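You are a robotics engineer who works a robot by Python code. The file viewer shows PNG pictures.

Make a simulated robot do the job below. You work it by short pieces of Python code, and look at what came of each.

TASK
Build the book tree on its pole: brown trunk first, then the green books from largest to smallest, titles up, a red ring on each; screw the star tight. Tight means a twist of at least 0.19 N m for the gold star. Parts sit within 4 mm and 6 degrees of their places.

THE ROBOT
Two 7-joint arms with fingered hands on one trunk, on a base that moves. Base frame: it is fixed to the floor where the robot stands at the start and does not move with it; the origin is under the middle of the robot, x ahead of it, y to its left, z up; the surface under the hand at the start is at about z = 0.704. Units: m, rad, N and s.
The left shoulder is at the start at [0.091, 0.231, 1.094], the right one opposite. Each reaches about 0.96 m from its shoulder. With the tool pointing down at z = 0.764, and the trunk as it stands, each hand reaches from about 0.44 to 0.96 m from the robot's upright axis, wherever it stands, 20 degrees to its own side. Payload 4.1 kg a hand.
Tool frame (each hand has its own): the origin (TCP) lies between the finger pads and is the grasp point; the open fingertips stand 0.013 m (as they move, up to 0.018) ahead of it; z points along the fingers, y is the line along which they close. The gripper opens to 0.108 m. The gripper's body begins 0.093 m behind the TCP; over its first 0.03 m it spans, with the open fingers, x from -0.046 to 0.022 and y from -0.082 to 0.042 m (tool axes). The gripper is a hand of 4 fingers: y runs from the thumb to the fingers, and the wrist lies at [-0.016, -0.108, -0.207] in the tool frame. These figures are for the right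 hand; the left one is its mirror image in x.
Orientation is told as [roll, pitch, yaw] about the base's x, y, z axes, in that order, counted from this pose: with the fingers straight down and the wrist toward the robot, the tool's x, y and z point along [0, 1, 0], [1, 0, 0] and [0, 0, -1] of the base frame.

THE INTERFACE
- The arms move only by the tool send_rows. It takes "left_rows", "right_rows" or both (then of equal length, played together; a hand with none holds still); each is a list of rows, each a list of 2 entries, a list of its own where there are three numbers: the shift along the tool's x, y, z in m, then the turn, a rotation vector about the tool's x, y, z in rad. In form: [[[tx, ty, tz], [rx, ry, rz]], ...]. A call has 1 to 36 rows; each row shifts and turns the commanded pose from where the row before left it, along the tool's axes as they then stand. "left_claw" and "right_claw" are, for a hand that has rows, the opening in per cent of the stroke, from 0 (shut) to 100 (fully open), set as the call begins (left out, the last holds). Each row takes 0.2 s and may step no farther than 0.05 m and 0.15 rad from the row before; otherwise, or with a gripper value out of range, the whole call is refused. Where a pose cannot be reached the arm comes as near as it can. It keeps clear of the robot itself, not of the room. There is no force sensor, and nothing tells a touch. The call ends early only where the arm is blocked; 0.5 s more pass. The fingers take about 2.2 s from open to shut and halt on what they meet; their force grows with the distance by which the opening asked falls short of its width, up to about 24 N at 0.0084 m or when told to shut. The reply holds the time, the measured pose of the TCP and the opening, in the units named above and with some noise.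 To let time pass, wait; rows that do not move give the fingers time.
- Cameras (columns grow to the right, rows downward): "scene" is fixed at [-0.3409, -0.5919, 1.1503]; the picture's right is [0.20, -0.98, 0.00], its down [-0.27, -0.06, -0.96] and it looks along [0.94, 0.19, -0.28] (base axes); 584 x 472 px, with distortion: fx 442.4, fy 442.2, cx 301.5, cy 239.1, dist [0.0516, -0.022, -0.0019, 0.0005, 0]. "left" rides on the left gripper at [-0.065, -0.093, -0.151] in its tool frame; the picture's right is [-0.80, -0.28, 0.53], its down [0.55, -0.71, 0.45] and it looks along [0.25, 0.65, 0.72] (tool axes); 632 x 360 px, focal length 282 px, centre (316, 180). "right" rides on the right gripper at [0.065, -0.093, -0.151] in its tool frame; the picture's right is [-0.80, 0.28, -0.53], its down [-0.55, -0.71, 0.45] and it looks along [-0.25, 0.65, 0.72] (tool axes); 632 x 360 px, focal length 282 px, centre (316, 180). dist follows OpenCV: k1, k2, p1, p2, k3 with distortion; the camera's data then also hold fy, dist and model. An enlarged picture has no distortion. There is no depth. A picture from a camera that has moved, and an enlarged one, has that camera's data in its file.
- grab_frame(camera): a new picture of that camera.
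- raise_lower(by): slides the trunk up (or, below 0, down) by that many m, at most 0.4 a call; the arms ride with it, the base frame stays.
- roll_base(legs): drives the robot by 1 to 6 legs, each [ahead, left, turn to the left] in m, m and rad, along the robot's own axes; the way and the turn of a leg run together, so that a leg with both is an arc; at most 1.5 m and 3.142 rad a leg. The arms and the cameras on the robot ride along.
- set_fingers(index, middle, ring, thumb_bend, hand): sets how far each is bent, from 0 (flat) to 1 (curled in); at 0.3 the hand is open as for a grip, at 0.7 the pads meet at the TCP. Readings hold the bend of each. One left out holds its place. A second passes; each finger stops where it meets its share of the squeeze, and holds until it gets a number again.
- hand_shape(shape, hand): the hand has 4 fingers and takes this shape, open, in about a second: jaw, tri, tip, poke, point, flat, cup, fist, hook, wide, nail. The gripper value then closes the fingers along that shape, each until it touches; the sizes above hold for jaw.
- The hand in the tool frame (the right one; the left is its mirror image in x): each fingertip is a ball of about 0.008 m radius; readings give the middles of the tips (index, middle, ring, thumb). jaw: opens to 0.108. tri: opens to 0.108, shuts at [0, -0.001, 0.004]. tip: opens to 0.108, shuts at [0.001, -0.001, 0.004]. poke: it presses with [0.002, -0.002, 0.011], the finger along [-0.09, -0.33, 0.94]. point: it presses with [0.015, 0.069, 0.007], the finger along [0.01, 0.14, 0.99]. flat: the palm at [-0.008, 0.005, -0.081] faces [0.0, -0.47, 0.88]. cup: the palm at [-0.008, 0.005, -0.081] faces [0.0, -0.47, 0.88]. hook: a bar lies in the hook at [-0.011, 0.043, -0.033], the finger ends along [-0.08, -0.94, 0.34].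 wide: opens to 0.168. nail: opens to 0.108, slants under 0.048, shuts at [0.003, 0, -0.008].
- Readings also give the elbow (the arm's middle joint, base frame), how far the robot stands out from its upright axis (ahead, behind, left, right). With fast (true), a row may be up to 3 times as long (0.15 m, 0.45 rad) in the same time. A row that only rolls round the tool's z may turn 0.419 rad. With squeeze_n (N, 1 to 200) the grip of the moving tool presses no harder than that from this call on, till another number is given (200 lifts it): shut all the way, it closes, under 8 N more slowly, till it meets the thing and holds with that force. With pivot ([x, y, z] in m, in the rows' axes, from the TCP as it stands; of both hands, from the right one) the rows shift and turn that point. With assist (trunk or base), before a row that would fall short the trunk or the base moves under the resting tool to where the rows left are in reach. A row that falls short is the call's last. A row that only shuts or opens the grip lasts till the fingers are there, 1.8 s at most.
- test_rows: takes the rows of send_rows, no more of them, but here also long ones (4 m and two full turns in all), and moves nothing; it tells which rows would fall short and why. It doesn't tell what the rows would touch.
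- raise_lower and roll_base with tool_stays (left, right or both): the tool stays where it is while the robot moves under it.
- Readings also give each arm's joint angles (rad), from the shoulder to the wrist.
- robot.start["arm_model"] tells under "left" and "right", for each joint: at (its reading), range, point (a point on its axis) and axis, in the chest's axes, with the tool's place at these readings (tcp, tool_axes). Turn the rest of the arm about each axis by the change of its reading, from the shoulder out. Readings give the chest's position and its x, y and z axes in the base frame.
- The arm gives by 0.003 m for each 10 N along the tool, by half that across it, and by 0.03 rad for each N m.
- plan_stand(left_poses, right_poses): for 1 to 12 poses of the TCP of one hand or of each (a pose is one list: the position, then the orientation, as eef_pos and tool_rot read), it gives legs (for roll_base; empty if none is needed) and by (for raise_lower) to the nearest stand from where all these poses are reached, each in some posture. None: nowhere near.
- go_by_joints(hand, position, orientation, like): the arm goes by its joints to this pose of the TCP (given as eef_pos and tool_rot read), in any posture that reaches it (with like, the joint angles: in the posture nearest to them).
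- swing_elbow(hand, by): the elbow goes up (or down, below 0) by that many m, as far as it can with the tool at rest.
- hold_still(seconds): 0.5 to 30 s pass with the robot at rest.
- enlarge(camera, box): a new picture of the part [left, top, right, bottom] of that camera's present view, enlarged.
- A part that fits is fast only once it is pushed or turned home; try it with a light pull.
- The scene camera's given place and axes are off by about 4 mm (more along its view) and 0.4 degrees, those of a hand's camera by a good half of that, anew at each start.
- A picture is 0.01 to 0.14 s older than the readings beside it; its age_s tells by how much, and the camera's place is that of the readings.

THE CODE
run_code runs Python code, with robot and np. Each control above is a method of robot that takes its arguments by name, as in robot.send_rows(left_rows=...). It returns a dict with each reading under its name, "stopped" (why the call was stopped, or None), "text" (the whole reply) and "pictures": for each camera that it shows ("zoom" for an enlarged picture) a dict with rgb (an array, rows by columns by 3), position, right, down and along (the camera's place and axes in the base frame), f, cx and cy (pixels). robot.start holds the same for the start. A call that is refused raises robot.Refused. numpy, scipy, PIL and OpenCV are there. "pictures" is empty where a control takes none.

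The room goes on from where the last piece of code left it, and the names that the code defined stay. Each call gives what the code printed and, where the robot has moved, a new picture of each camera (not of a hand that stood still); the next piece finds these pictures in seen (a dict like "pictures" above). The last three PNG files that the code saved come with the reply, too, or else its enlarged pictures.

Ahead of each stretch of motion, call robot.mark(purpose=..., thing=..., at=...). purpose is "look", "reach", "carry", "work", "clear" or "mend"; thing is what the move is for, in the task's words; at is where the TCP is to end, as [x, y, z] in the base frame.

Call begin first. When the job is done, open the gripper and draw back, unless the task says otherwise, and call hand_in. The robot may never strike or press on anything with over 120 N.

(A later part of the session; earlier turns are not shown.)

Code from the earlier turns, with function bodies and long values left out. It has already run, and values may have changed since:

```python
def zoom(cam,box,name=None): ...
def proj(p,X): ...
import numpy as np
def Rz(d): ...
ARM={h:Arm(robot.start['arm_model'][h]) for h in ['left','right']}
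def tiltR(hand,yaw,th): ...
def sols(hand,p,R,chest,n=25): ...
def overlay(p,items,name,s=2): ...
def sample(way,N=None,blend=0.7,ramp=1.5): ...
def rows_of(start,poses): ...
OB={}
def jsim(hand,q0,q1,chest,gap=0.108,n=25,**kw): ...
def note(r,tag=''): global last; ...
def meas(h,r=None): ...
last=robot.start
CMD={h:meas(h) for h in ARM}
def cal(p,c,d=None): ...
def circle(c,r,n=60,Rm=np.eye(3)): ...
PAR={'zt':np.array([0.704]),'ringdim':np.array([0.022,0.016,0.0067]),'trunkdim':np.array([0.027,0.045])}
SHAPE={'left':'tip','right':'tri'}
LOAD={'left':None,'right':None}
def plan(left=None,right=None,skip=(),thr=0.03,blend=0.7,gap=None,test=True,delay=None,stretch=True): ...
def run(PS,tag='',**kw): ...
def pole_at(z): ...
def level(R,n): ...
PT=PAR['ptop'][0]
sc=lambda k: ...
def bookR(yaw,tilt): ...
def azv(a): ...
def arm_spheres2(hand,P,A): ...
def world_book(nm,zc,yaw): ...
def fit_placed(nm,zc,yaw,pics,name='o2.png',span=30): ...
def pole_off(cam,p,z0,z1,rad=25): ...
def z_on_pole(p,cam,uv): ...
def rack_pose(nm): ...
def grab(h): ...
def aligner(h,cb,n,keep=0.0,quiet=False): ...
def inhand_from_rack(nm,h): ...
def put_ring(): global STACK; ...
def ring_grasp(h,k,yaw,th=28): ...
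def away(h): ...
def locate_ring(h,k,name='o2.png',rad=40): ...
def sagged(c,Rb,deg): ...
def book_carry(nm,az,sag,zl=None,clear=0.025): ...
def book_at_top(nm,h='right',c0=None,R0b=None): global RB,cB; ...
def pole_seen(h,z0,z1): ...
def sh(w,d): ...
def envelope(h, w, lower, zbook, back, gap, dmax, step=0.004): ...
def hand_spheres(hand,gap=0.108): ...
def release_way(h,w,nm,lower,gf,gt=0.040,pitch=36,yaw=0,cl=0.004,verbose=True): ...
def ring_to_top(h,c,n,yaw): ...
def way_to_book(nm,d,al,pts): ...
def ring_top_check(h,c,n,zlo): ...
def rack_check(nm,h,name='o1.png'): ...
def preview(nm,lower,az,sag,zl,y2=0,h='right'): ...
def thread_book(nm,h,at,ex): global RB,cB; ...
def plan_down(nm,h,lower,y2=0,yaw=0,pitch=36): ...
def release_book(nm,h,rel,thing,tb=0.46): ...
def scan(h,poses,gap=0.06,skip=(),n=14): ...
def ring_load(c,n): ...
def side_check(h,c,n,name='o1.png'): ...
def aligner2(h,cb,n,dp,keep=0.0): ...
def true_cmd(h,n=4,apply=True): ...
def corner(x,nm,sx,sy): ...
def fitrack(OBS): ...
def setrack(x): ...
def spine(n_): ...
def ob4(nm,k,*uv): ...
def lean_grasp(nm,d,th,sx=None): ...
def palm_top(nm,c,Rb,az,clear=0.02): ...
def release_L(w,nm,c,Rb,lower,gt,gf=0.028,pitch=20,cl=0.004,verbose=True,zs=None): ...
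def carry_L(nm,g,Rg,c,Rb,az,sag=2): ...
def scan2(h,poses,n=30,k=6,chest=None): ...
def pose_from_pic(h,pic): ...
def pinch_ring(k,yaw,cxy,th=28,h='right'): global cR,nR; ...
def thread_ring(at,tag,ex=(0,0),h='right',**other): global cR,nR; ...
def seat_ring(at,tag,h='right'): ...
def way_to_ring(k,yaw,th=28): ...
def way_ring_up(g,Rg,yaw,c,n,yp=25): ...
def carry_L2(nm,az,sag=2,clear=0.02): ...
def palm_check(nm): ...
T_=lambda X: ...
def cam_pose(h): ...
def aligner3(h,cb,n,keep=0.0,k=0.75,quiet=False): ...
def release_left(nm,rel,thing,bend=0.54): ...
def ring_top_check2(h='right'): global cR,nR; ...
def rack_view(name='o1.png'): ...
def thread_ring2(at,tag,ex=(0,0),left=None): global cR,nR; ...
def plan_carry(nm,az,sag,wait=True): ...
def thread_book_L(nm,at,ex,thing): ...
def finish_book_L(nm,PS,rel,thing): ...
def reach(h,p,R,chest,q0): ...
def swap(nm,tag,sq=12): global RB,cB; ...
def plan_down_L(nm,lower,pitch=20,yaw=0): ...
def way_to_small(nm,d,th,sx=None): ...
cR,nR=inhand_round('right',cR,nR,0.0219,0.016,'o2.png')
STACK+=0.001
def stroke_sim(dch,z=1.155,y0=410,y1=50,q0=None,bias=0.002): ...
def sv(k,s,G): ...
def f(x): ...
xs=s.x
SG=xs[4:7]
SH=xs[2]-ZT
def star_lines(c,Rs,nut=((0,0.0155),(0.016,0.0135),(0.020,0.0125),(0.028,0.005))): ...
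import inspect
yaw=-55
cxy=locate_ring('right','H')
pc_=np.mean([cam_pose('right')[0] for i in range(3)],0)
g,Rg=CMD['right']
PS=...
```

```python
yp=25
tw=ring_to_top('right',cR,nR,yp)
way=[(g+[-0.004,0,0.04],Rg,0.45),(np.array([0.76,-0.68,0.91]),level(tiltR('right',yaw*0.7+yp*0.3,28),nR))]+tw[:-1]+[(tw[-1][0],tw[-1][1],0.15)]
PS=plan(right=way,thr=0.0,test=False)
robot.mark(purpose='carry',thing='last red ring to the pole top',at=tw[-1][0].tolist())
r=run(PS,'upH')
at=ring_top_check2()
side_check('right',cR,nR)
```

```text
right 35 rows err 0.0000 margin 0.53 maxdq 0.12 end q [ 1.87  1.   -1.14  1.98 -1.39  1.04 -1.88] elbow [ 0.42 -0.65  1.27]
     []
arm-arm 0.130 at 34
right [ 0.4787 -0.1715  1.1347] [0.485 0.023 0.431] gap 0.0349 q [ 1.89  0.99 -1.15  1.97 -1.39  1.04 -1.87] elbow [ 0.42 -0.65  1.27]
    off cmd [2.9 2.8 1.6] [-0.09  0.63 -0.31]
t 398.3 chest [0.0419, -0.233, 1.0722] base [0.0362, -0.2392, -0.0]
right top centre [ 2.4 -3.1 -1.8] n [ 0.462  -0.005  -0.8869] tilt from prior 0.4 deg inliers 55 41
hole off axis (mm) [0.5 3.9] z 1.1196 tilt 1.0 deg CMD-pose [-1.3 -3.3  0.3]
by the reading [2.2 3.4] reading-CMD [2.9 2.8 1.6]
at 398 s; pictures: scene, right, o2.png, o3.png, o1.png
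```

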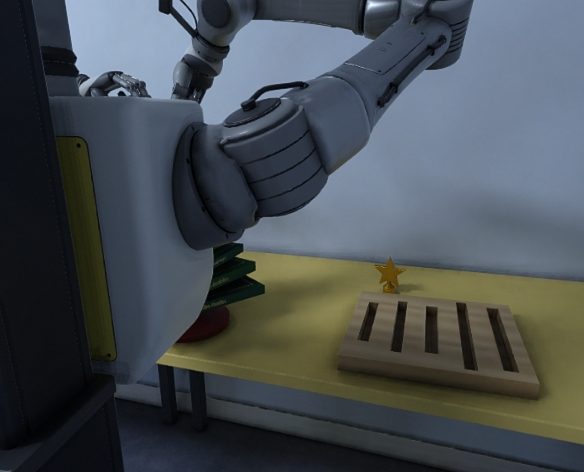

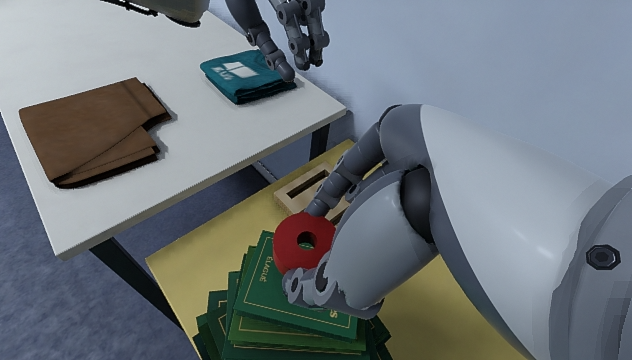

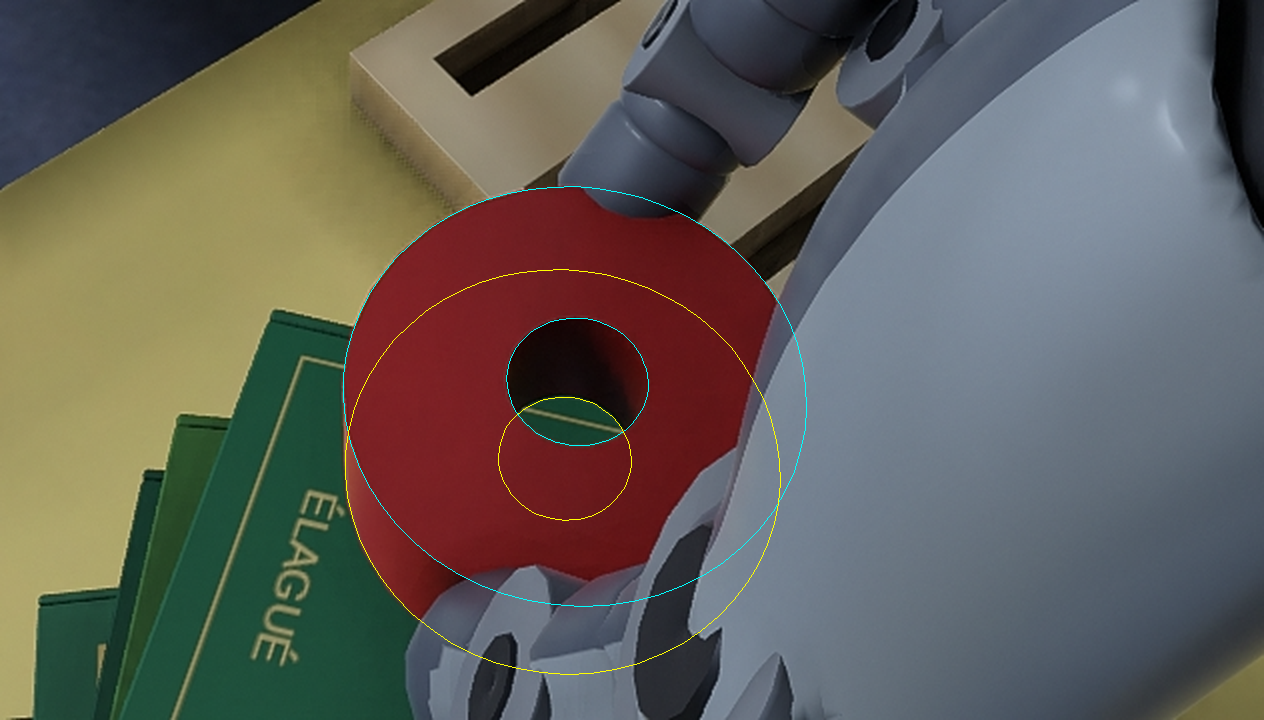

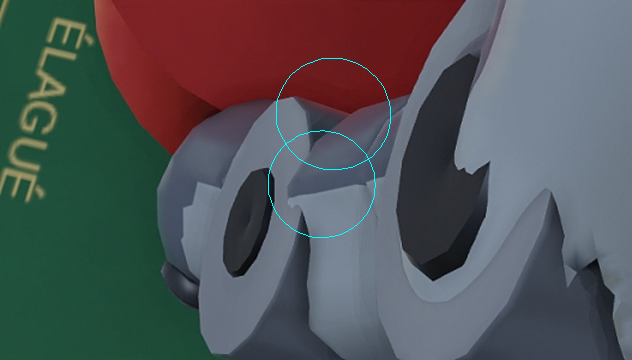

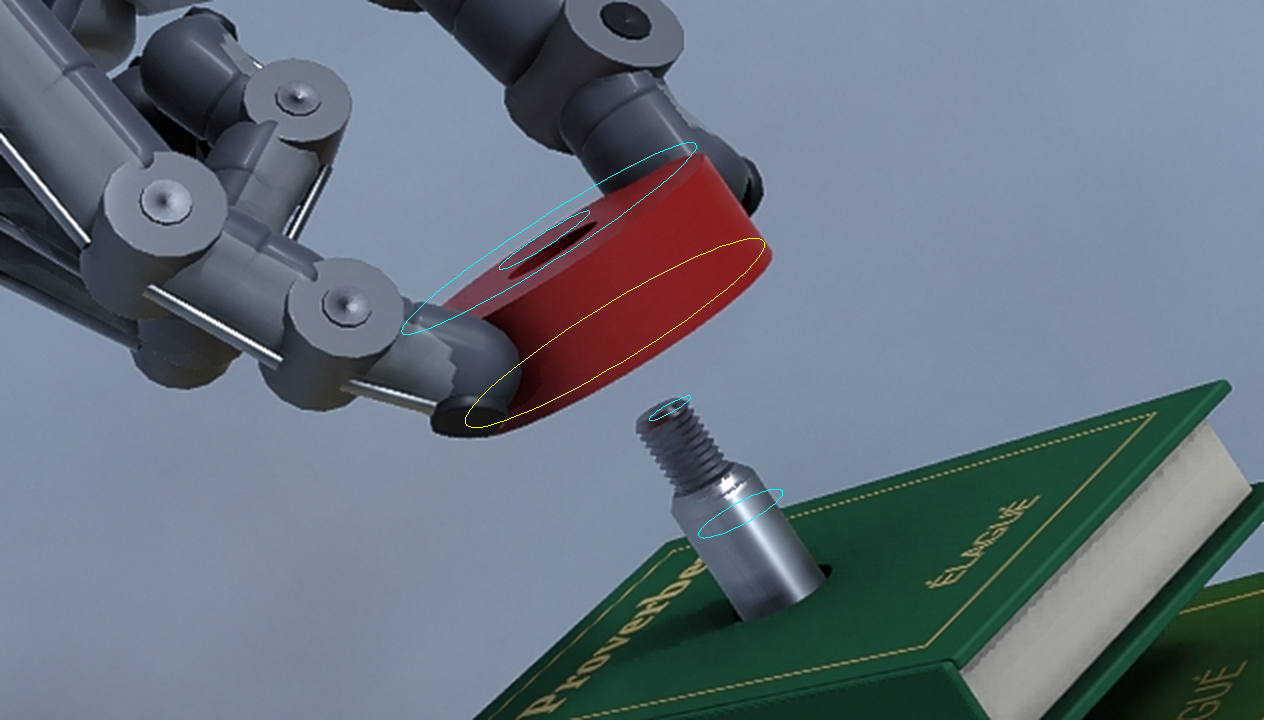

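```python
at=thread_ring2(at,'H',ex=(0.0003,-0.0007))
side_check('right',cR,nR)
```

```text
right 8 rows err 0.0000 margin 0.47 maxdq 0.01 end q [ 1.84  1.01 -1.17  2.04 -1.48  0.99 -1.84] elbow [ 0.42 -0.65  1.25]
     [('load', 'pole', -0.003, 4), ('load', 'pProverbes', 0.009, 7), ('hand', 'pProverbes', 0.009, 7)]
arm-arm 0.131 at 0
right [ 0.4761 -0.1761  1.0987] [0.481 0.009 0.43 ] gap 0.0349 q [ 1.84  1.   -1.17  2.04 -1.48  1.   -1.82] elbow [ 0.42 -0.65  1.25]
    off cmd [0.7 1.2 1.8] [ 0.09  0.76 -0.36]
t 400.4 chest [0.0419, -0.2329, 1.0722] base [0.0362, -0.2392, -0.0]
right top centre [ 2.6 -3.5 -2.5] n [ 0.4544  0.0021 -0.8908] tilt from prior 0.6 deg inliers 55 35
moved in hand [ 0.2 -0.4 -0.7]
hole off axis (mm) [ 0.2 -0.4] z 1.0850 tilt 0.5 deg CMD-pose [-1.6 -2.3 -0.7]
at 400 s; pictures: scene, right, o2.png, o1.png
```

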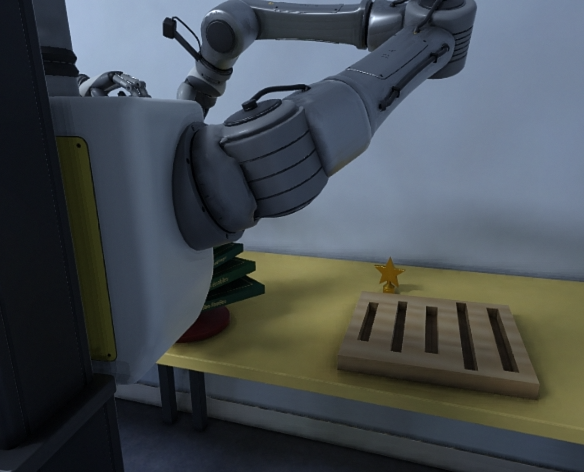

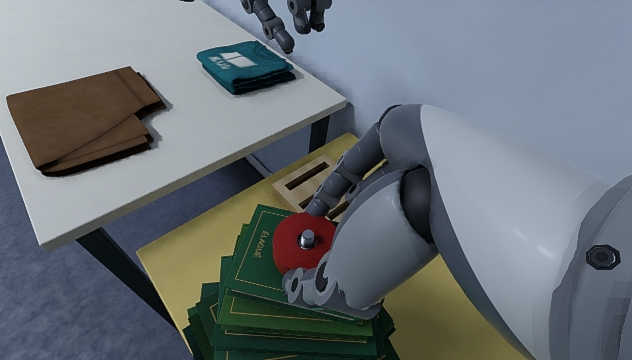

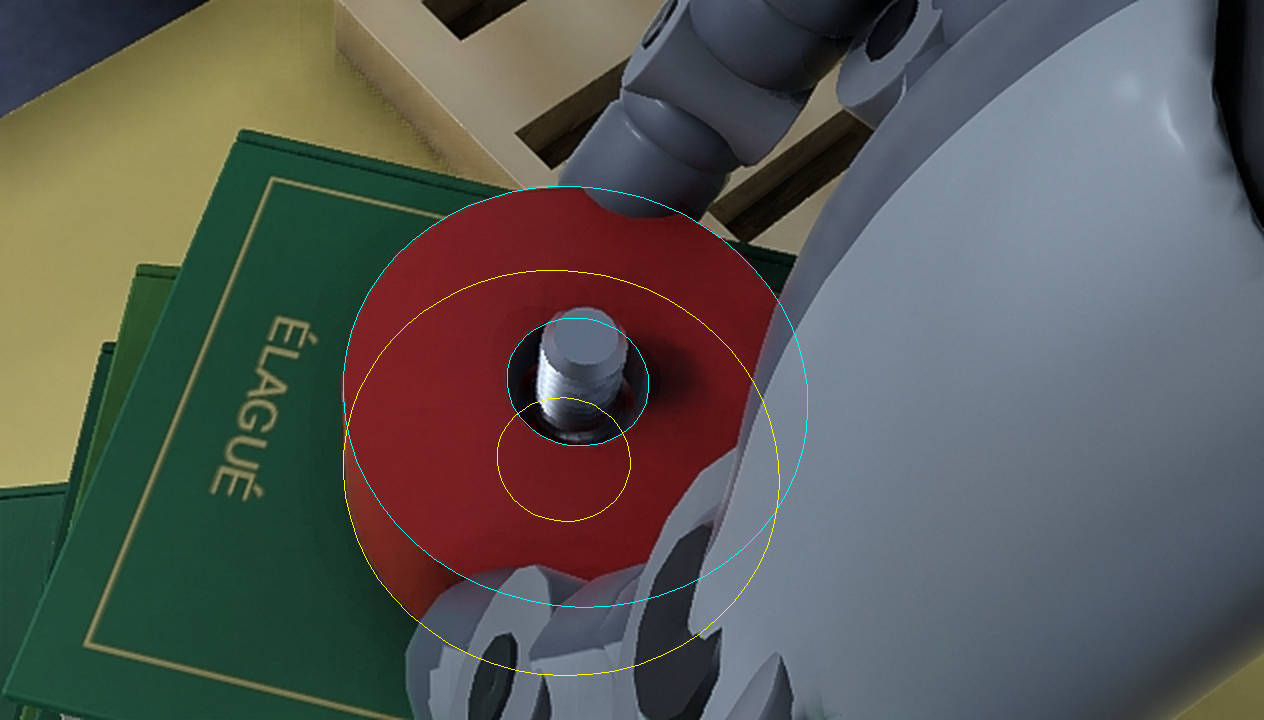

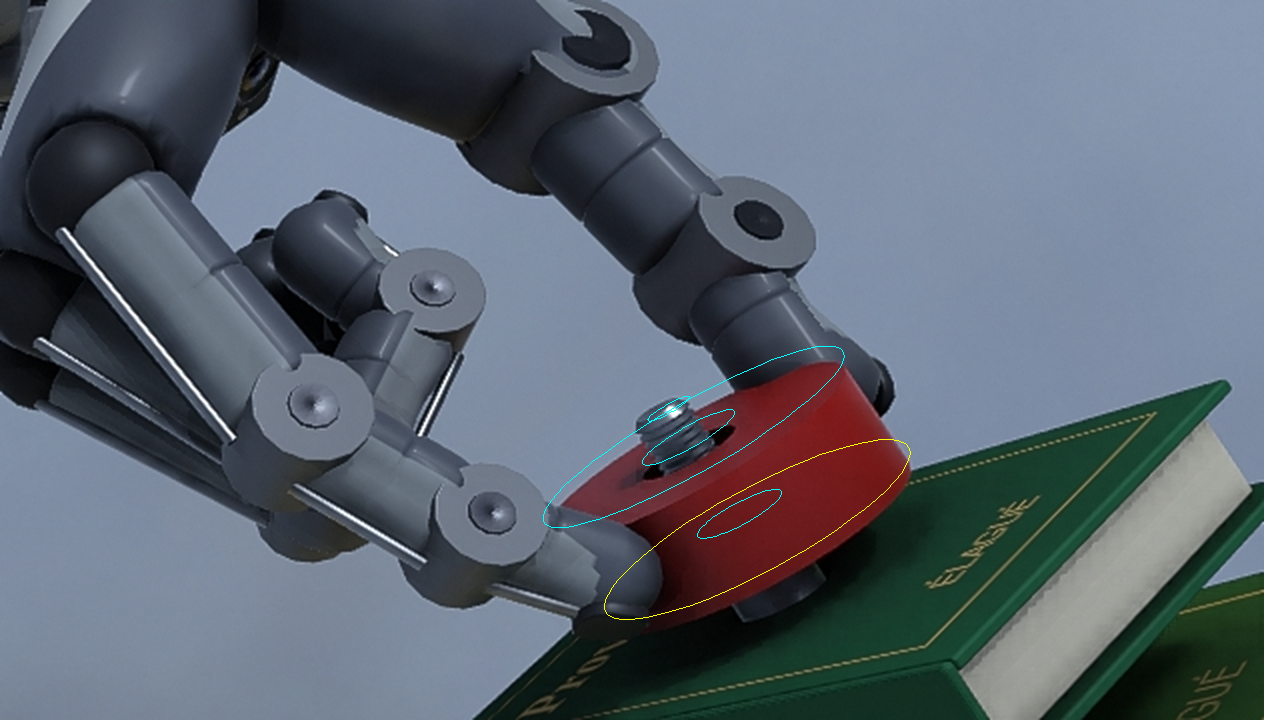

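```python
ok=seat_ring(at,'H');print(ok)
side_check('right',cR,nR)
```

```text
right 3 rows err 0.0000 margin 0.46 maxdq 0.02 end q [ 1.83  1.01 -1.18  2.06 -1.51  0.98 -1.82] elbow [ 0.42 -0.65  1.25]
     [('load', 'pole', -0.003, 0), ('load', 'pProverbes', -0.0, 2)]
arm-arm 0.135 at 0
right [ 0.4773 -0.1747  1.0911] [ 0.468 -0.003  0.432] gap 0.0349 q [ 1.84  0.99 -1.18  2.05 -1.51  0.99 -1.8 ] elbow [ 0.43 -0.65  1.25]
    off cmd [1.7 1.9 2.7] [-0.22  0.32 -0.25]
t 401.5 chest [0.0419, -0.2332, 1.0722] base [0.0362, -0.2392, -0.0]
right top centre [ 2.5 -3.6 -2.7] n [ 0.4492  0.0056 -0.8934] tilt from prior 0.7 deg inliers 58 34
above seat 3.3 mm
True
at 402 s; pictures: scene, right, o2.png, o1.png
```

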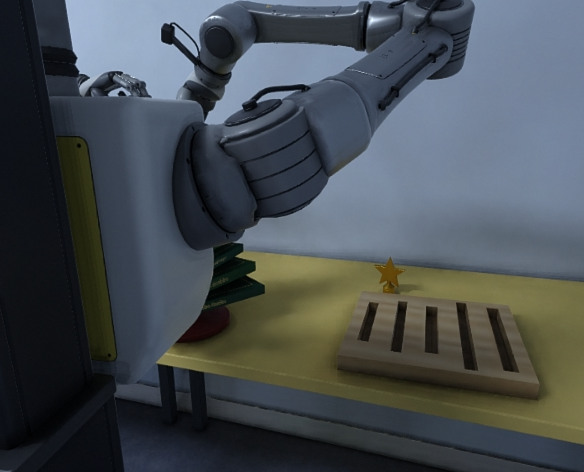

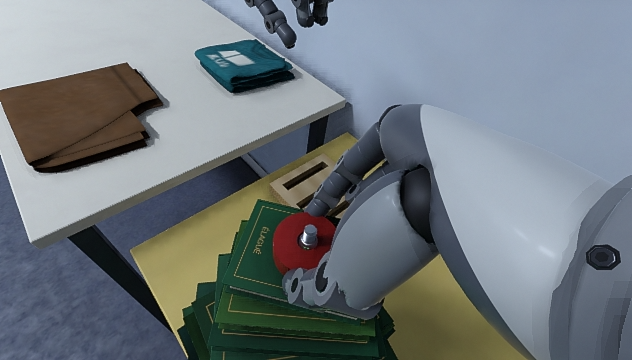

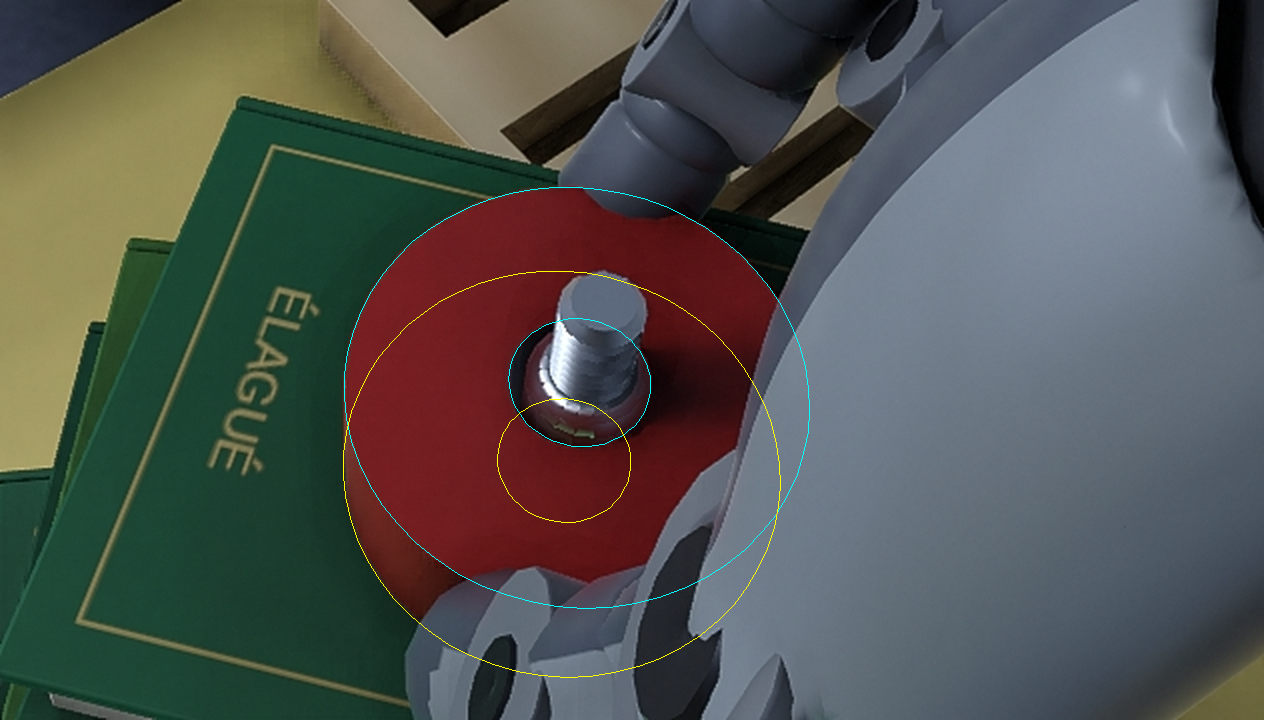

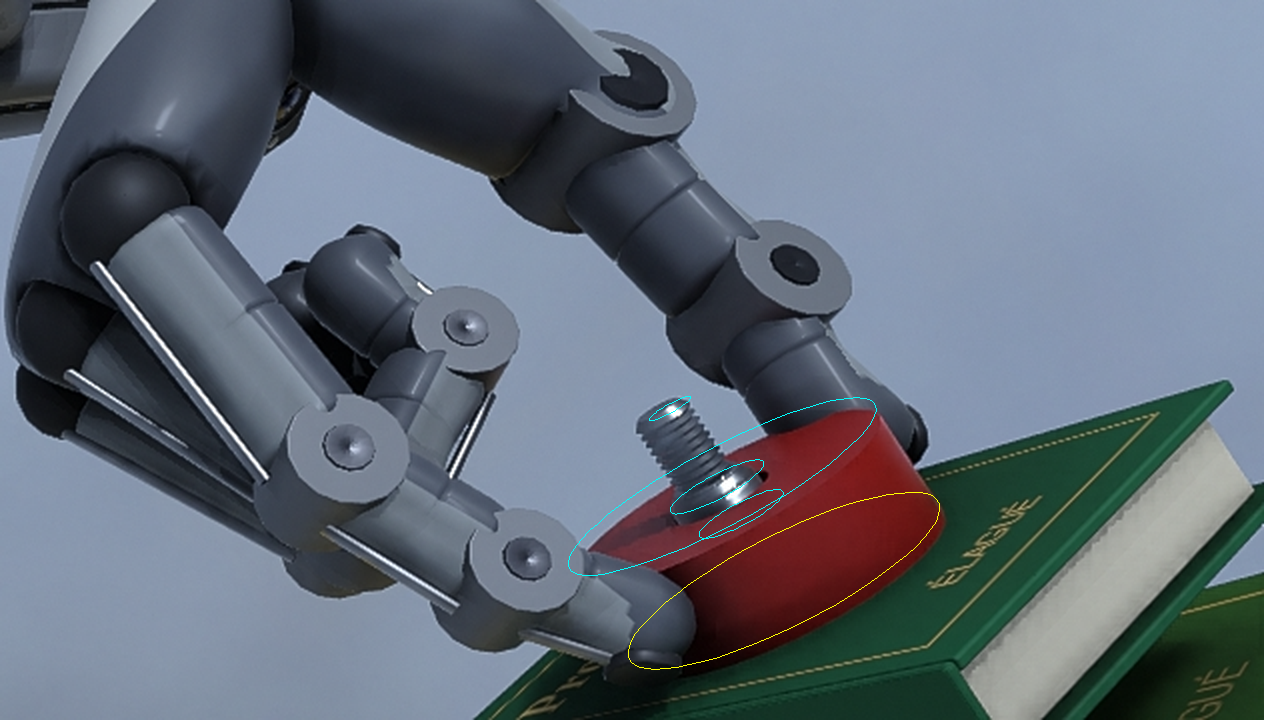

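```python
ch=np.array(last['chest position'])
for j in robot.start['arm_model']['right'].get('joints',[]) if isinstance(robot.start['arm_model']['right'],dict) else []: print(j)
print(robot.start['arm_model']['right'] if not robot.start['arm_model']['right'].get('joints') else '')
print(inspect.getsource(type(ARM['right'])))
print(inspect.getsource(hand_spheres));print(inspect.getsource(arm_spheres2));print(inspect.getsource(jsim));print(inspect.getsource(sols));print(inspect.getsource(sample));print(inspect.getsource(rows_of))
print(xs,SG,SH,OB['star1'],OB['star2'],SHAPE)
```

```text
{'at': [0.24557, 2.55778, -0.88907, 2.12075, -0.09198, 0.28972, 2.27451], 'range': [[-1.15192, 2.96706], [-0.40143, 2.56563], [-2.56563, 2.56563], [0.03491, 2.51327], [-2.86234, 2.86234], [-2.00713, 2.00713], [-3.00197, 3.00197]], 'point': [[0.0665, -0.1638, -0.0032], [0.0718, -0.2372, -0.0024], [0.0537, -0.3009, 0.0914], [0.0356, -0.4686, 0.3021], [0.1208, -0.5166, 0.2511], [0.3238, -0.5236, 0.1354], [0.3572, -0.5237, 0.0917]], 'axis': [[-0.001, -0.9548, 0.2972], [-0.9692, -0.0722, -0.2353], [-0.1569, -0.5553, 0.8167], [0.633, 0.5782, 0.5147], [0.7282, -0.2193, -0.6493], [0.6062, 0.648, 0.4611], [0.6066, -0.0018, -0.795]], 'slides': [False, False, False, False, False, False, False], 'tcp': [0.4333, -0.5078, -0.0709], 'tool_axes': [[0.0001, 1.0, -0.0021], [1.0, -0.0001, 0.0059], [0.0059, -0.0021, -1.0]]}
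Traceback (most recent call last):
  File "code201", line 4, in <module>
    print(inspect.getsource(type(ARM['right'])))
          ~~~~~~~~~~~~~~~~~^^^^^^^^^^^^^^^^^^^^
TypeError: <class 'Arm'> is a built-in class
at 402 s; pictures: none, as the robot has not moved
```

```python
SC=xs[:3].copy();SY=xs[3]
OB['star1']=('box',np.r_[SC[:2],0.742],np.array([0.016,0.039,0.038]),Rz(SY));OB['star2']=('box',np.r_[SC[:2],0.79],np.array([0.006,0.007,0.015]),Rz(SY))
def follow(h,poses,q,c,bias=0.002):
    Q=[];E=[];EL=[]
    for p,R in poses:
        q,e,P=ARM[h].ik(p,R,q,c,it=14,bias=bias);Q.append(q);E.append(e);EL.append(P[3])
    return np.array(Q),np.array(E),np.array(EL)
Rs_=bookR(SY,0);gs=SC+[0,0,0.009]
p0,R_=CMD['right'];aw=away('right')
way=[CMD['right'],(p0+aw*0.04+[0,0,0.03],R_,0.45),(p0+aw*0.09+[0.01,0,0.04],R_,0.8),(np.r_[0.66,-0.50,1.0],tiltR('right',SY*0.7+8,8)),(gs+[0,0,0.10],Rs_),(gs,Rs_,0.4)]
Q,E,EL=follow('right',sample(way),np.array(last['right_joint angles']),ch);print(np.round(Q[-1],2),E.max(),EL[-1])
qg=Q[-1]
for dz in (0.2,0.28,0.36):
    c=ch+[0,0,dz]
    way=[(gs+[0,0,dz],Rs_),(np.r_[0.55,-0.32,1.19],bookR(30,0)),(np.r_[PAR['pole'],1.19],bookR(50,0)),(np.r_[PAR['pole'],1.165],bookR(50,0))]
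    Q,E,EL=follow('right',sample(way),qg,c);print(dz,'at pole',np.round(Q[-1],2),E.max(),EL[-1])
    ys=np.arange(50,-311,-10);Q,E,EL=follow('right',[(np.r_[PAR['pole'],1.165],bookR(y,0)) for y in ys],Q[-1],c)
    for y,q,e,el in list(zip(ys,Q,E,EL))[::3]: print('   ',y,np.round(q,2),'%.4f'%e,np.round(el,2))
    ql=np.array(last['left_joint angles'])
    for d in np.linspace(0,dz,12): ql,e,P=ARM['left'].ik(*CMD['left'],ql,ch+[0,0,d],it=14,bias=0.002)
    print('   left',np.round(ql,2),e,np.round(P[3],2))
```

```text
[ 1.29  1.26 -1.49  1.58 -2.1   0.91 -1.97] 1.1569096375577459e-11 [ 0.366  -0.7673  1.1103]
0.2 at pole [ 1.77  0.81 -1.29  2.1  -1.75  1.07 -2.21] 1.0428476389865003e-11 [ 0.4697 -0.5929  1.4167]
    50 [ 1.77  0.81 -1.29  2.1  -1.75  1.07 -2.21] 0.0000 [ 0.47 -0.59  1.42]
    20 [ 1.9   0.69 -1.33  2.12 -1.84  1.37 -1.57] 0.0000 [ 0.47 -0.54  1.45]
    -10 [ 1.98  0.53 -1.38  2.01 -1.74  1.65 -1.08] 0.0000 [ 0.47 -0.47  1.47]
    -40 [ 2.01  0.41 -1.44  1.83 -1.55  1.84 -0.68] 0.0000 [ 0.47 -0.42  1.46]
    -70 [ 2.    0.34 -1.49  1.64 -1.33  1.95 -0.3 ] 0.0000 [ 0.48 -0.4   1.45]
    -100 [ 1.96  0.31 -1.54  1.47 -1.1   1.98  0.09] 0.0000 [ 0.48 -0.39  1.43]
    -130 [ 1.92  0.34 -1.59  1.39 -0.86  1.91  0.49] 0.0000 [ 0.49 -0.41  1.42]
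    -160 [ 1.87  0.43 -1.62  1.4  -0.68  1.73  0.89] 0.0000 [ 0.5  -0.45  1.41]
    -190 [ 1.84  0.56 -1.64  1.51 -0.57  1.45  1.28] 0.0000 [ 0.49 -0.5   1.41]
    -220 [ 1.85  0.71 -1.69  1.69 -0.54  1.1   1.67] 0.0000 [ 0.48 -0.55  1.43]
    -250 [ 1.94  0.83 -1.8   1.88 -0.58  0.7   2.11] 0.0000 [ 0.45 -0.59  1.46]
    -280 [ 2.22  0.83 -2.1   2.05 -0.66  0.29  2.67] 0.0000 [ 0.41 -0.57  1.54]
    -310 [ 2.62  0.61 -2.48  2.23 -0.34 -0.09  2.98] 0.0000 [ 0.33 -0.46  1.63]
   left [ 1.6   1.26 -2.16  1.59  0.44  1.23  0.87] 4.8800078984344814e-12 [0.37 0.29 1.37]
0.28 at pole [ 1.65  0.75 -1.36  2.14 -1.97  1.04 -2.11] 1.1141672907245436e-11 [ 0.487  -0.5846  1.4455]
    50 [ 1.65  0.75 -1.36  2.14 -1.97  1.04 -2.11] 0.0000 [ 0.49 -0.58  1.45]
    20 [ 1.71  0.6  -1.35  2.16 -2.06  1.44 -1.5 ] 0.0000 [ 0.5  -0.52  1.45]
    -10 [ 1.74  0.44 -1.35  2.05 -1.96  1.76 -1.03] 0.0000 [ 0.51 -0.46  1.45]
    -40 [ 1.73  0.31 -1.35  1.86 -1.8   1.99 -0.62] 0.0000 [ 0.51 -0.42  1.43]
    -70 [ 1.81  0.26 -1.47  1.65 -1.5   1.97 -0.22] 0.0000 [ 0.5  -0.39  1.45]
    -100 [ 1.76  0.25 -1.49  1.48 -1.27  1.99  0.16] 0.0000 [ 0.5  -0.39  1.43]
    -130 [ 1.7   0.28 -1.49  1.39 -1.07  1.92  0.57] 0.0000 [ 0.51 -0.41  1.41]
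    -160 [ 1.64  0.37 -1.48  1.39 -0.91  1.75  0.97] 0.0000 [ 0.51 -0.45  1.4 ]
    -190 [ 1.58  0.49 -1.47  1.49 -0.84  1.48  1.38] 0.0000 [ 0.51 -0.5   1.39]
    -220 [ 1.56  0.64 -1.48  1.66 -0.86  1.15  1.81] 0.0000 [ 0.5  -0.56  1.4 ]
    -250 [ 1.62  0.77 -1.57  1.84 -0.99  0.77  2.34] 0.0000 [ 0.49 -0.6   1.43]
    -280 [ 2.08  0.74 -2.09  2.02 -1.02  0.2   2.95] 0.0000 [ 0.45 -0.55  1.58]
    -310 [ 2.47  0.47 -2.52  2.25 -0.35 -0.33  2.96] 0.0000 [ 0.38 -0.42  1.67]
   left [ 1.46  1.18 -2.16  1.53  0.46  1.24  0.73] 6.611095456443758e-12 [0.39 0.28 1.41]
0.36 at pole [ 1.51  0.68 -1.44  2.13 -2.19  1.03 -2.05] 1.966524291056325e-11 [ 0.4968 -0.5777  1.4649]
    50 [ 1.51  0.68 -1.44  2.13 -2.19  1.03 -2.05] 0.0000 [ 0.5  -0.58  1.47]
    20 [ 1.5   0.53 -1.38  2.16 -2.28  1.5  -1.51] 0.0000 [ 0.51 -0.52  1.44]
    -10 [ 1.48  0.36 -1.34  2.05 -2.22  1.87 -1.08] 0.0000 [ 0.51 -0.47  1.42]
    -40 [ 1.59  0.25 -1.44  1.84 -1.95  1.96 -0.59] 0.0000 [ 0.51 -0.41  1.45]
    -70 [ 1.62  0.19 -1.48  1.63 -1.69  1.99 -0.19] 0.0000 [ 0.51 -0.39  1.45]
    -100 [ 1.58  0.18 -1.49  1.45 -1.45  1.99  0.18] 0.0000 [ 0.51 -0.39  1.44]
    -130 [ 1.5   0.22 -1.44  1.34 -1.28  1.94  0.58] 0.0000 [ 0.51 -0.41  1.41]
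    -160 [ 1.42  0.3  -1.39  1.34 -1.15  1.79  0.99] 0.0000 [ 0.51 -0.45  1.39]
    -190 [ 1.35  0.41 -1.33  1.43 -1.09  1.55  1.41] 0.0000 [ 0.51 -0.5   1.38]
    -220 [ 1.29  0.55 -1.3   1.6  -1.14  1.25  1.85] 0.0000 [ 0.5  -0.56  1.37]
    -250 [ 1.29  0.67 -1.33  1.79 -1.33  0.93  2.43] 0.0000 [ 0.48 -0.6   1.39]
    -280 [ 0.76  0.38 -0.62  1.98 -2.07  1.54  2.99] 0.0000 [ 0.41 -0.56  1.19]
    -310 [ 0.42 -0.12 -0.28  2.21 -2.83  2.    2.92] 0.0000 [ 0.29 -0.4   1.09]
   left [ 1.32  1.07 -2.16  1.4   0.48  1.27  0.63] 1.1047571849859616e-11 [0.41 0.27 1.43]
at 402 s; pictures: none, as the robot has not moved
```

```python
def elbow_up(h,q,p,R,c,by):
    a=ARM[h];z0=a.fk(q,c)[2][3][2]
    for i in range(400):
        pp,RR,P,A=a.fk(q,c);J=np.r_[np.cross(A,pp-P).T,np.array(A).T];n=np.linalg.svd(J)[2][-1]
        d=a.fk(q+1e-3*n,c)[2][3][2]-P[3][2];n=n*np.sign(d)*np.sign(by)
        if abs(P[3][2]-z0)>=abs(by) or abs(d)<5e-6: break
        q,e,_=a.ik(p,R,q+0.01*n,c,it=5,bias=0.0)
    return q
for dz,eu in ((0.2,0.08),(0.28,0.08),(0.28,0.14),(0.33,0.14)):
    c=ch+[0,0,dz]
    way=[(gs+[0,0,dz],Rs_),(np.r_[0.55,-0.32,1.19],bookR(30,0)),(np.r_[PAR['pole'],1.19],bookR(50,0)),(np.r_[PAR['pole'],1.165],bookR(70,0))]
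    Q,E,EL=follow('right',sample(way),qg,c);q=elbow_up('right',Q[-1],*way[-1],c,eu);print(dz,eu)
    ys=np.arange(70,-321,-10);Q,E,EL=follow('right',[(np.r_[PAR['pole'],1.165],bookR(y,0)) for y in ys],q,c)
    for y,q,e,el in list(zip(ys,Q,E,EL))[::3]: print('   ',y,np.round(q,2),'%.4f'%e,np.round(el,2))
```

```text
0.2 0.08
    70 [ 1.92  0.88 -1.59  2.03 -1.4   0.68 -2.79] 0.0000 [ 0.45 -0.6   1.46]
    40 [ 2.16  0.79 -1.69  2.12 -1.72  0.82 -1.88] 0.0000 [ 0.42 -0.55  1.53]
    10 [ 2.27  0.63 -1.71  2.09 -1.69  1.11 -1.31] 0.0000 [ 0.41 -0.48  1.56]
    -20 [ 2.32  0.49 -1.75  1.96 -1.49  1.34 -0.93] 0.0000 [ 0.41 -0.42  1.56]
    -50 [ 2.33  0.38 -1.81  1.78 -1.24  1.51 -0.63] 0.0000 [ 0.41 -0.38  1.55]
    -80 [ 2.31  0.31 -1.89  1.6  -0.98  1.63 -0.34] 0.0000 [ 0.41 -0.36  1.54]
    -110 [ 2.26  0.29 -1.97  1.47 -0.72  1.69 -0.02] 0.0000 [ 0.43 -0.36  1.52]
    -140 [ 2.21  0.33 -2.04  1.44 -0.47  1.64  0.33] 0.0000 [ 0.44 -0.38  1.51]
    -170 [ 2.19  0.43 -2.11  1.5  -0.26  1.47  0.68] 0.0000 [ 0.45 -0.42  1.51]
    -200 [ 2.19  0.55 -2.16  1.65 -0.09  1.18  1.  ] 0.0000 [ 0.44 -0.47  1.52]
    -230 [ 2.24  0.68 -2.22  1.86  0.04  0.81  1.29] 0.0000 [ 0.42 -0.51  1.54]
    -260 [ 2.32  0.76 -2.29  2.09  0.17  0.39  1.58] 0.0000 [ 0.4  -0.54  1.56]
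    -290 [ 2.42  0.77 -2.33  2.3   0.33 -0.05  1.88] 0.0000 [ 0.37 -0.53  1.59]
    -320 [ 2.55  0.67 -2.33  2.43  0.59 -0.4   2.22] 0.0000 [ 0.34 -0.48  1.62]
0.28 0.08
    70 [ 1.85  0.8  -1.68  2.05 -1.66  0.58 -2.62] 0.0000 [ 0.47 -0.58  1.51]
    40 [ 1.92  0.7  -1.62  2.16 -2.    0.94 -1.73] 0.0000 [ 0.47 -0.54  1.53]
    10 [ 1.96  0.54 -1.59  2.13 -1.96  1.32 -1.2 ] 0.0000 [ 0.48 -0.48  1.54]
    -20 [ 1.98  0.4  -1.58  1.99 -1.77  1.58 -0.81] 0.0000 [ 0.48 -0.42  1.53]
    -50 [ 1.97  0.31 -1.6   1.79 -1.54  1.74 -0.46] 0.0000 [ 0.48 -0.39  1.51]
    -80 [ 1.92  0.26 -1.63  1.59 -1.31  1.83 -0.13] 0.0000 [ 0.49 -0.38  1.49]
    -110 [ 1.87  0.26 -1.65  1.45 -1.08  1.85  0.23] 0.0000 [ 0.49 -0.39  1.47]
    -140 [ 1.81  0.32 -1.67  1.39 -0.88  1.76  0.61] 0.0000 [ 0.5  -0.41  1.45]
    -170 [ 1.75  0.42 -1.68  1.44 -0.73  1.55  1.  ] 0.0000 [ 0.51 -0.46  1.44]
    -200 [ 1.72  0.56 -1.69  1.57 -0.65  1.25  1.38] 0.0000 [ 0.5  -0.51  1.44]
    -230 [ 1.73  0.7  -1.74  1.75 -0.66  0.88  1.8 ] 0.0000 [ 0.49 -0.56  1.46]
    -260 [ 1.88  0.78 -1.92  1.94 -0.75  0.45  2.31] 0.0000 [ 0.47 -0.58  1.52]
    -290 [ 2.28  0.64 -2.34  2.11 -0.74 -0.06  2.9 ] 0.0000 [ 0.42 -0.49  1.63]
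    -320 [ 2.53  0.4  -2.55  2.31 -0.15 -0.41  3.  ] 0.0000 [ 0.36 -0.39  1.68]
0.28 0.14
    70 [ 2.06  0.75 -1.94  2.05 -1.59  0.35 -2.59] 0.0000 [ 0.45 -0.55  1.57]
    40 [ 2.09  0.66 -1.79  2.16 -2.01  0.79 -1.61] 0.0000 [ 0.45 -0.51  1.58]
    10 [ 2.12  0.52 -1.73  2.13 -1.91  1.16 -1.13] 0.0000 [ 0.45 -0.45  1.58]
    -20 [ 2.13  0.38 -1.73  1.98 -1.68  1.4  -0.78] 0.0000 [ 0.45 -0.4   1.57]
    -50 [ 2.12  0.29 -1.75  1.79 -1.43  1.56 -0.48] 0.0000 [ 0.46 -0.37  1.56]
    -80 [ 2.07  0.25 -1.79  1.6  -1.18  1.67 -0.18] 0.0000 [ 0.46 -0.36  1.53]
    -110 [ 2.01  0.25 -1.84  1.47 -0.93  1.7   0.14] 0.0000 [ 0.48 -0.37  1.51]
    -140 [ 1.95  0.31 -1.88  1.42 -0.71  1.63  0.49] 0.0000 [ 0.49 -0.4   1.5 ]
    -170 [ 1.91  0.41 -1.9   1.47 -0.53  1.44  0.85] 0.0000 [ 0.49 -0.44  1.49]
    -200 [ 1.89  0.55 -1.93  1.61 -0.42  1.13  1.2 ] 0.0000 [ 0.49 -0.49  1.5 ]
    -230 [ 1.92  0.68 -1.99  1.81 -0.37  0.75  1.56] 0.0000 [ 0.48 -0.54  1.52]
    -260 [ 2.03  0.75 -2.13  2.01 -0.34  0.31  1.94] 0.0000 [ 0.46 -0.55  1.56]
    -290 [ 2.24  0.67 -2.34  2.22 -0.19 -0.15  2.3 ] 0.0000 [ 0.43 -0.51  1.62]
    -320 [ 2.43  0.5  -2.44  2.38  0.15 -0.5   2.61] 0.0000 [ 0.39 -0.43  1.66]
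0.33 0.14
    70 [ 2.01  0.66 -1.97  2.04 -1.89  0.33 -2.3 ] 0.0000 [ 0.47 -0.52  1.6 ]
    40 [ 1.87  0.63 -1.69  2.17 -2.16  0.94 -1.62] 0.0000 [ 0.49 -0.52  1.56]
    10 [ 1.86  0.48 -1.62  2.13 -2.08  1.35 -1.15] 0.0000 [ 0.5  -0.47  1.54]
    -20 [ 1.85  0.35 -1.59  1.98 -1.89  1.62 -0.76] 0.0000 [ 0.5  -0.42  1.52]
    -50 [ 1.82  0.26 -1.58  1.78 -1.67  1.8  -0.42] 0.0000 [ 0.5  -0.39  1.5 ]
    -80 [ 1.76  0.21 -1.57  1.58 -1.46  1.9  -0.08] 0.0000 [ 0.5  -0.38  1.47]
    -110 [ 1.69  0.22 -1.56  1.43 -1.25  1.91  0.29] 0.0000 [ 0.51 -0.39  1.45]
    -140 [ 1.62  0.28 -1.54  1.36 -1.07  1.82  0.68] 0.0000 [ 0.51 -0.42  1.43]
    -170 [ 1.55  0.38 -1.51  1.4  -0.94  1.63  1.08] 0.0000 [ 0.51 -0.46  1.41]
    -200 [ 1.49  0.51 -1.49  1.52 -0.9   1.34  1.49] 0.0000 [ 0.51 -0.52  1.41]
    -230 [ 1.48  0.65 -1.51  1.7  -0.96  0.99  1.95] 0.0000 [ 0.5  -0.57  1.42]
    -260 [ 1.6   0.76 -1.65  1.88 -1.17  0.61  2.58] 0.0000 [ 0.49 -0.6   1.47]
    -290 [ 2.21  0.54 -2.41  2.1  -0.74 -0.2   2.88] 0.0000 [ 0.44 -0.46  1.65]
    -320 [ 2.42  0.32 -2.56  2.3  -0.15 -0.54  2.98] 0.0000 [ 0.4  -0.37  1.69]
at 402 s; pictures: none, as the robot has not moved
```

```python
LOAD['right']=None;put_ring();print(STACK)
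gs=SC+[0,0,0.004];Rs_=bookR(SY,0)
CMD['right']=((CMD['right'][0]+meas('right')[0])/2,CMD['right'][1])
p0,R_=CMD['right'];aw=away('right')
way=[(p0+aw*0.035+[0,0,0.022],R_,0.45),(p0+aw*0.09+[0.01,0,0.035],R_,0.8),(np.r_[0.66,-0.50,1.0],tiltR('right',SY*0.7+8,8)),(gs+[0,0,0.115],Rs_),(gs+[0,0,0.075],Rs_,0.5)]
PS=plan(right=way,thr=0.05,delay={'right':3},gap={'right':0.075})
```

```text
1.0913427098921187
right 21 rows err 0.0000 margin 0.46 maxdq 0.11 end q [ 1.38  1.32 -1.46  1.61 -1.99  0.99 -2.06] elbow [ 0.35 -0.77  1.14]
     [('hand', 'pProverbes', 0.005, 0), ('hand', 'pring1.075', 0.012, 0), ('hand', 'pole', 0.017, 0), ('hand', 'pring1.042', 0.025, 0), ('hand', 'pAlmanach', 0.035, 0), ('hand', 'star2', 0.041, 20)]
arm-arm 0.126 at 0
every row is in reach
at 402 s; pictures: scene
```

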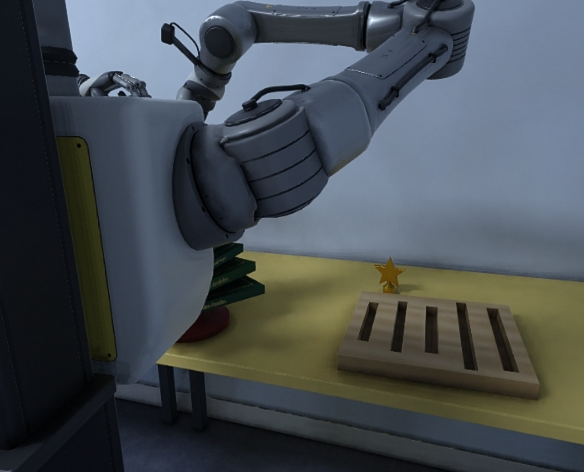

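```python
robot.mark(purpose='clear',thing='last red ring',at=CMD['right'][0].tolist())
run({'right':PS['right'][:2]},'openH',right_claw=68)
robot.mark(purpose='reach',thing='gold star',at=gs.tolist())
r=run({'right':PS['right'][3:]},'toStar')
r=note(robot.hand_shape(shape='tri',hand='right'),'tri');SHAPE['right']='tri'
print(last['right_fingertips'],last['right_finger_gap'])
pc=grab('right');u,v=proj(pc,SC+[0,0,-0.01]);print(u,v)
zs=cal(zoom('right',[int(u-80),int(v-45),int(u+80),int(v+45)]),'right')
overlay(zs,star_lines(SC,Rz(SY)),'o1.png',2)
pc=grab('left');u,v=proj(pc,pole_at(PT-0.015));z=cal(zoom('left',[int(u-55),int(v-33),int(u+55),int(v+33)]),'left')
overlay(z,[('line',circle(pole_at(PT),0.004)),('line',circle(pole_at(STACK),0.0219))],'o2.png',2)
```

```text
right [ 0.4772 -0.1742  1.0909] [ 0.468 -0.003  0.432] gap 0.0754 q [ 1.84  0.99 -1.18  2.05 -1.51  0.99 -1.79] elbow [ 0.43 -0.65  1.25]
    off cmd [0.8 1.4 1.1] [-0.22  0.32 -0.25]
t 403.5 chest [0.0419, -0.233, 1.0722] base [0.0362, -0.2392, -0.0]
right [ 0.7153 -0.6026  0.8391] [-0.003  0.01  -0.3  ] gap 0.0754 q [ 1.38  1.32 -1.45  1.64 -2.    1.01 -2.04] elbow [ 0.35 -0.78  1.14]
    off cmd [-2.8 -0.4  0.6] [0.01 0.6  0.1 ]
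t 408.1 chest [0.0437, -0.2343, 1.0736] base [0.0362, -0.2392, -0.0]
[[0.0088, 0.0608, 0.0038], [-0.0097, 0.0543, 0.0037], [-0.0274, -0.0065, -0.0596], [-0.0073, -0.0608, 0.0017]] 0.1012
259.23798728833765 264.934075466818
at 409 s; pictures: scene, right, o1.png, o2.png
```

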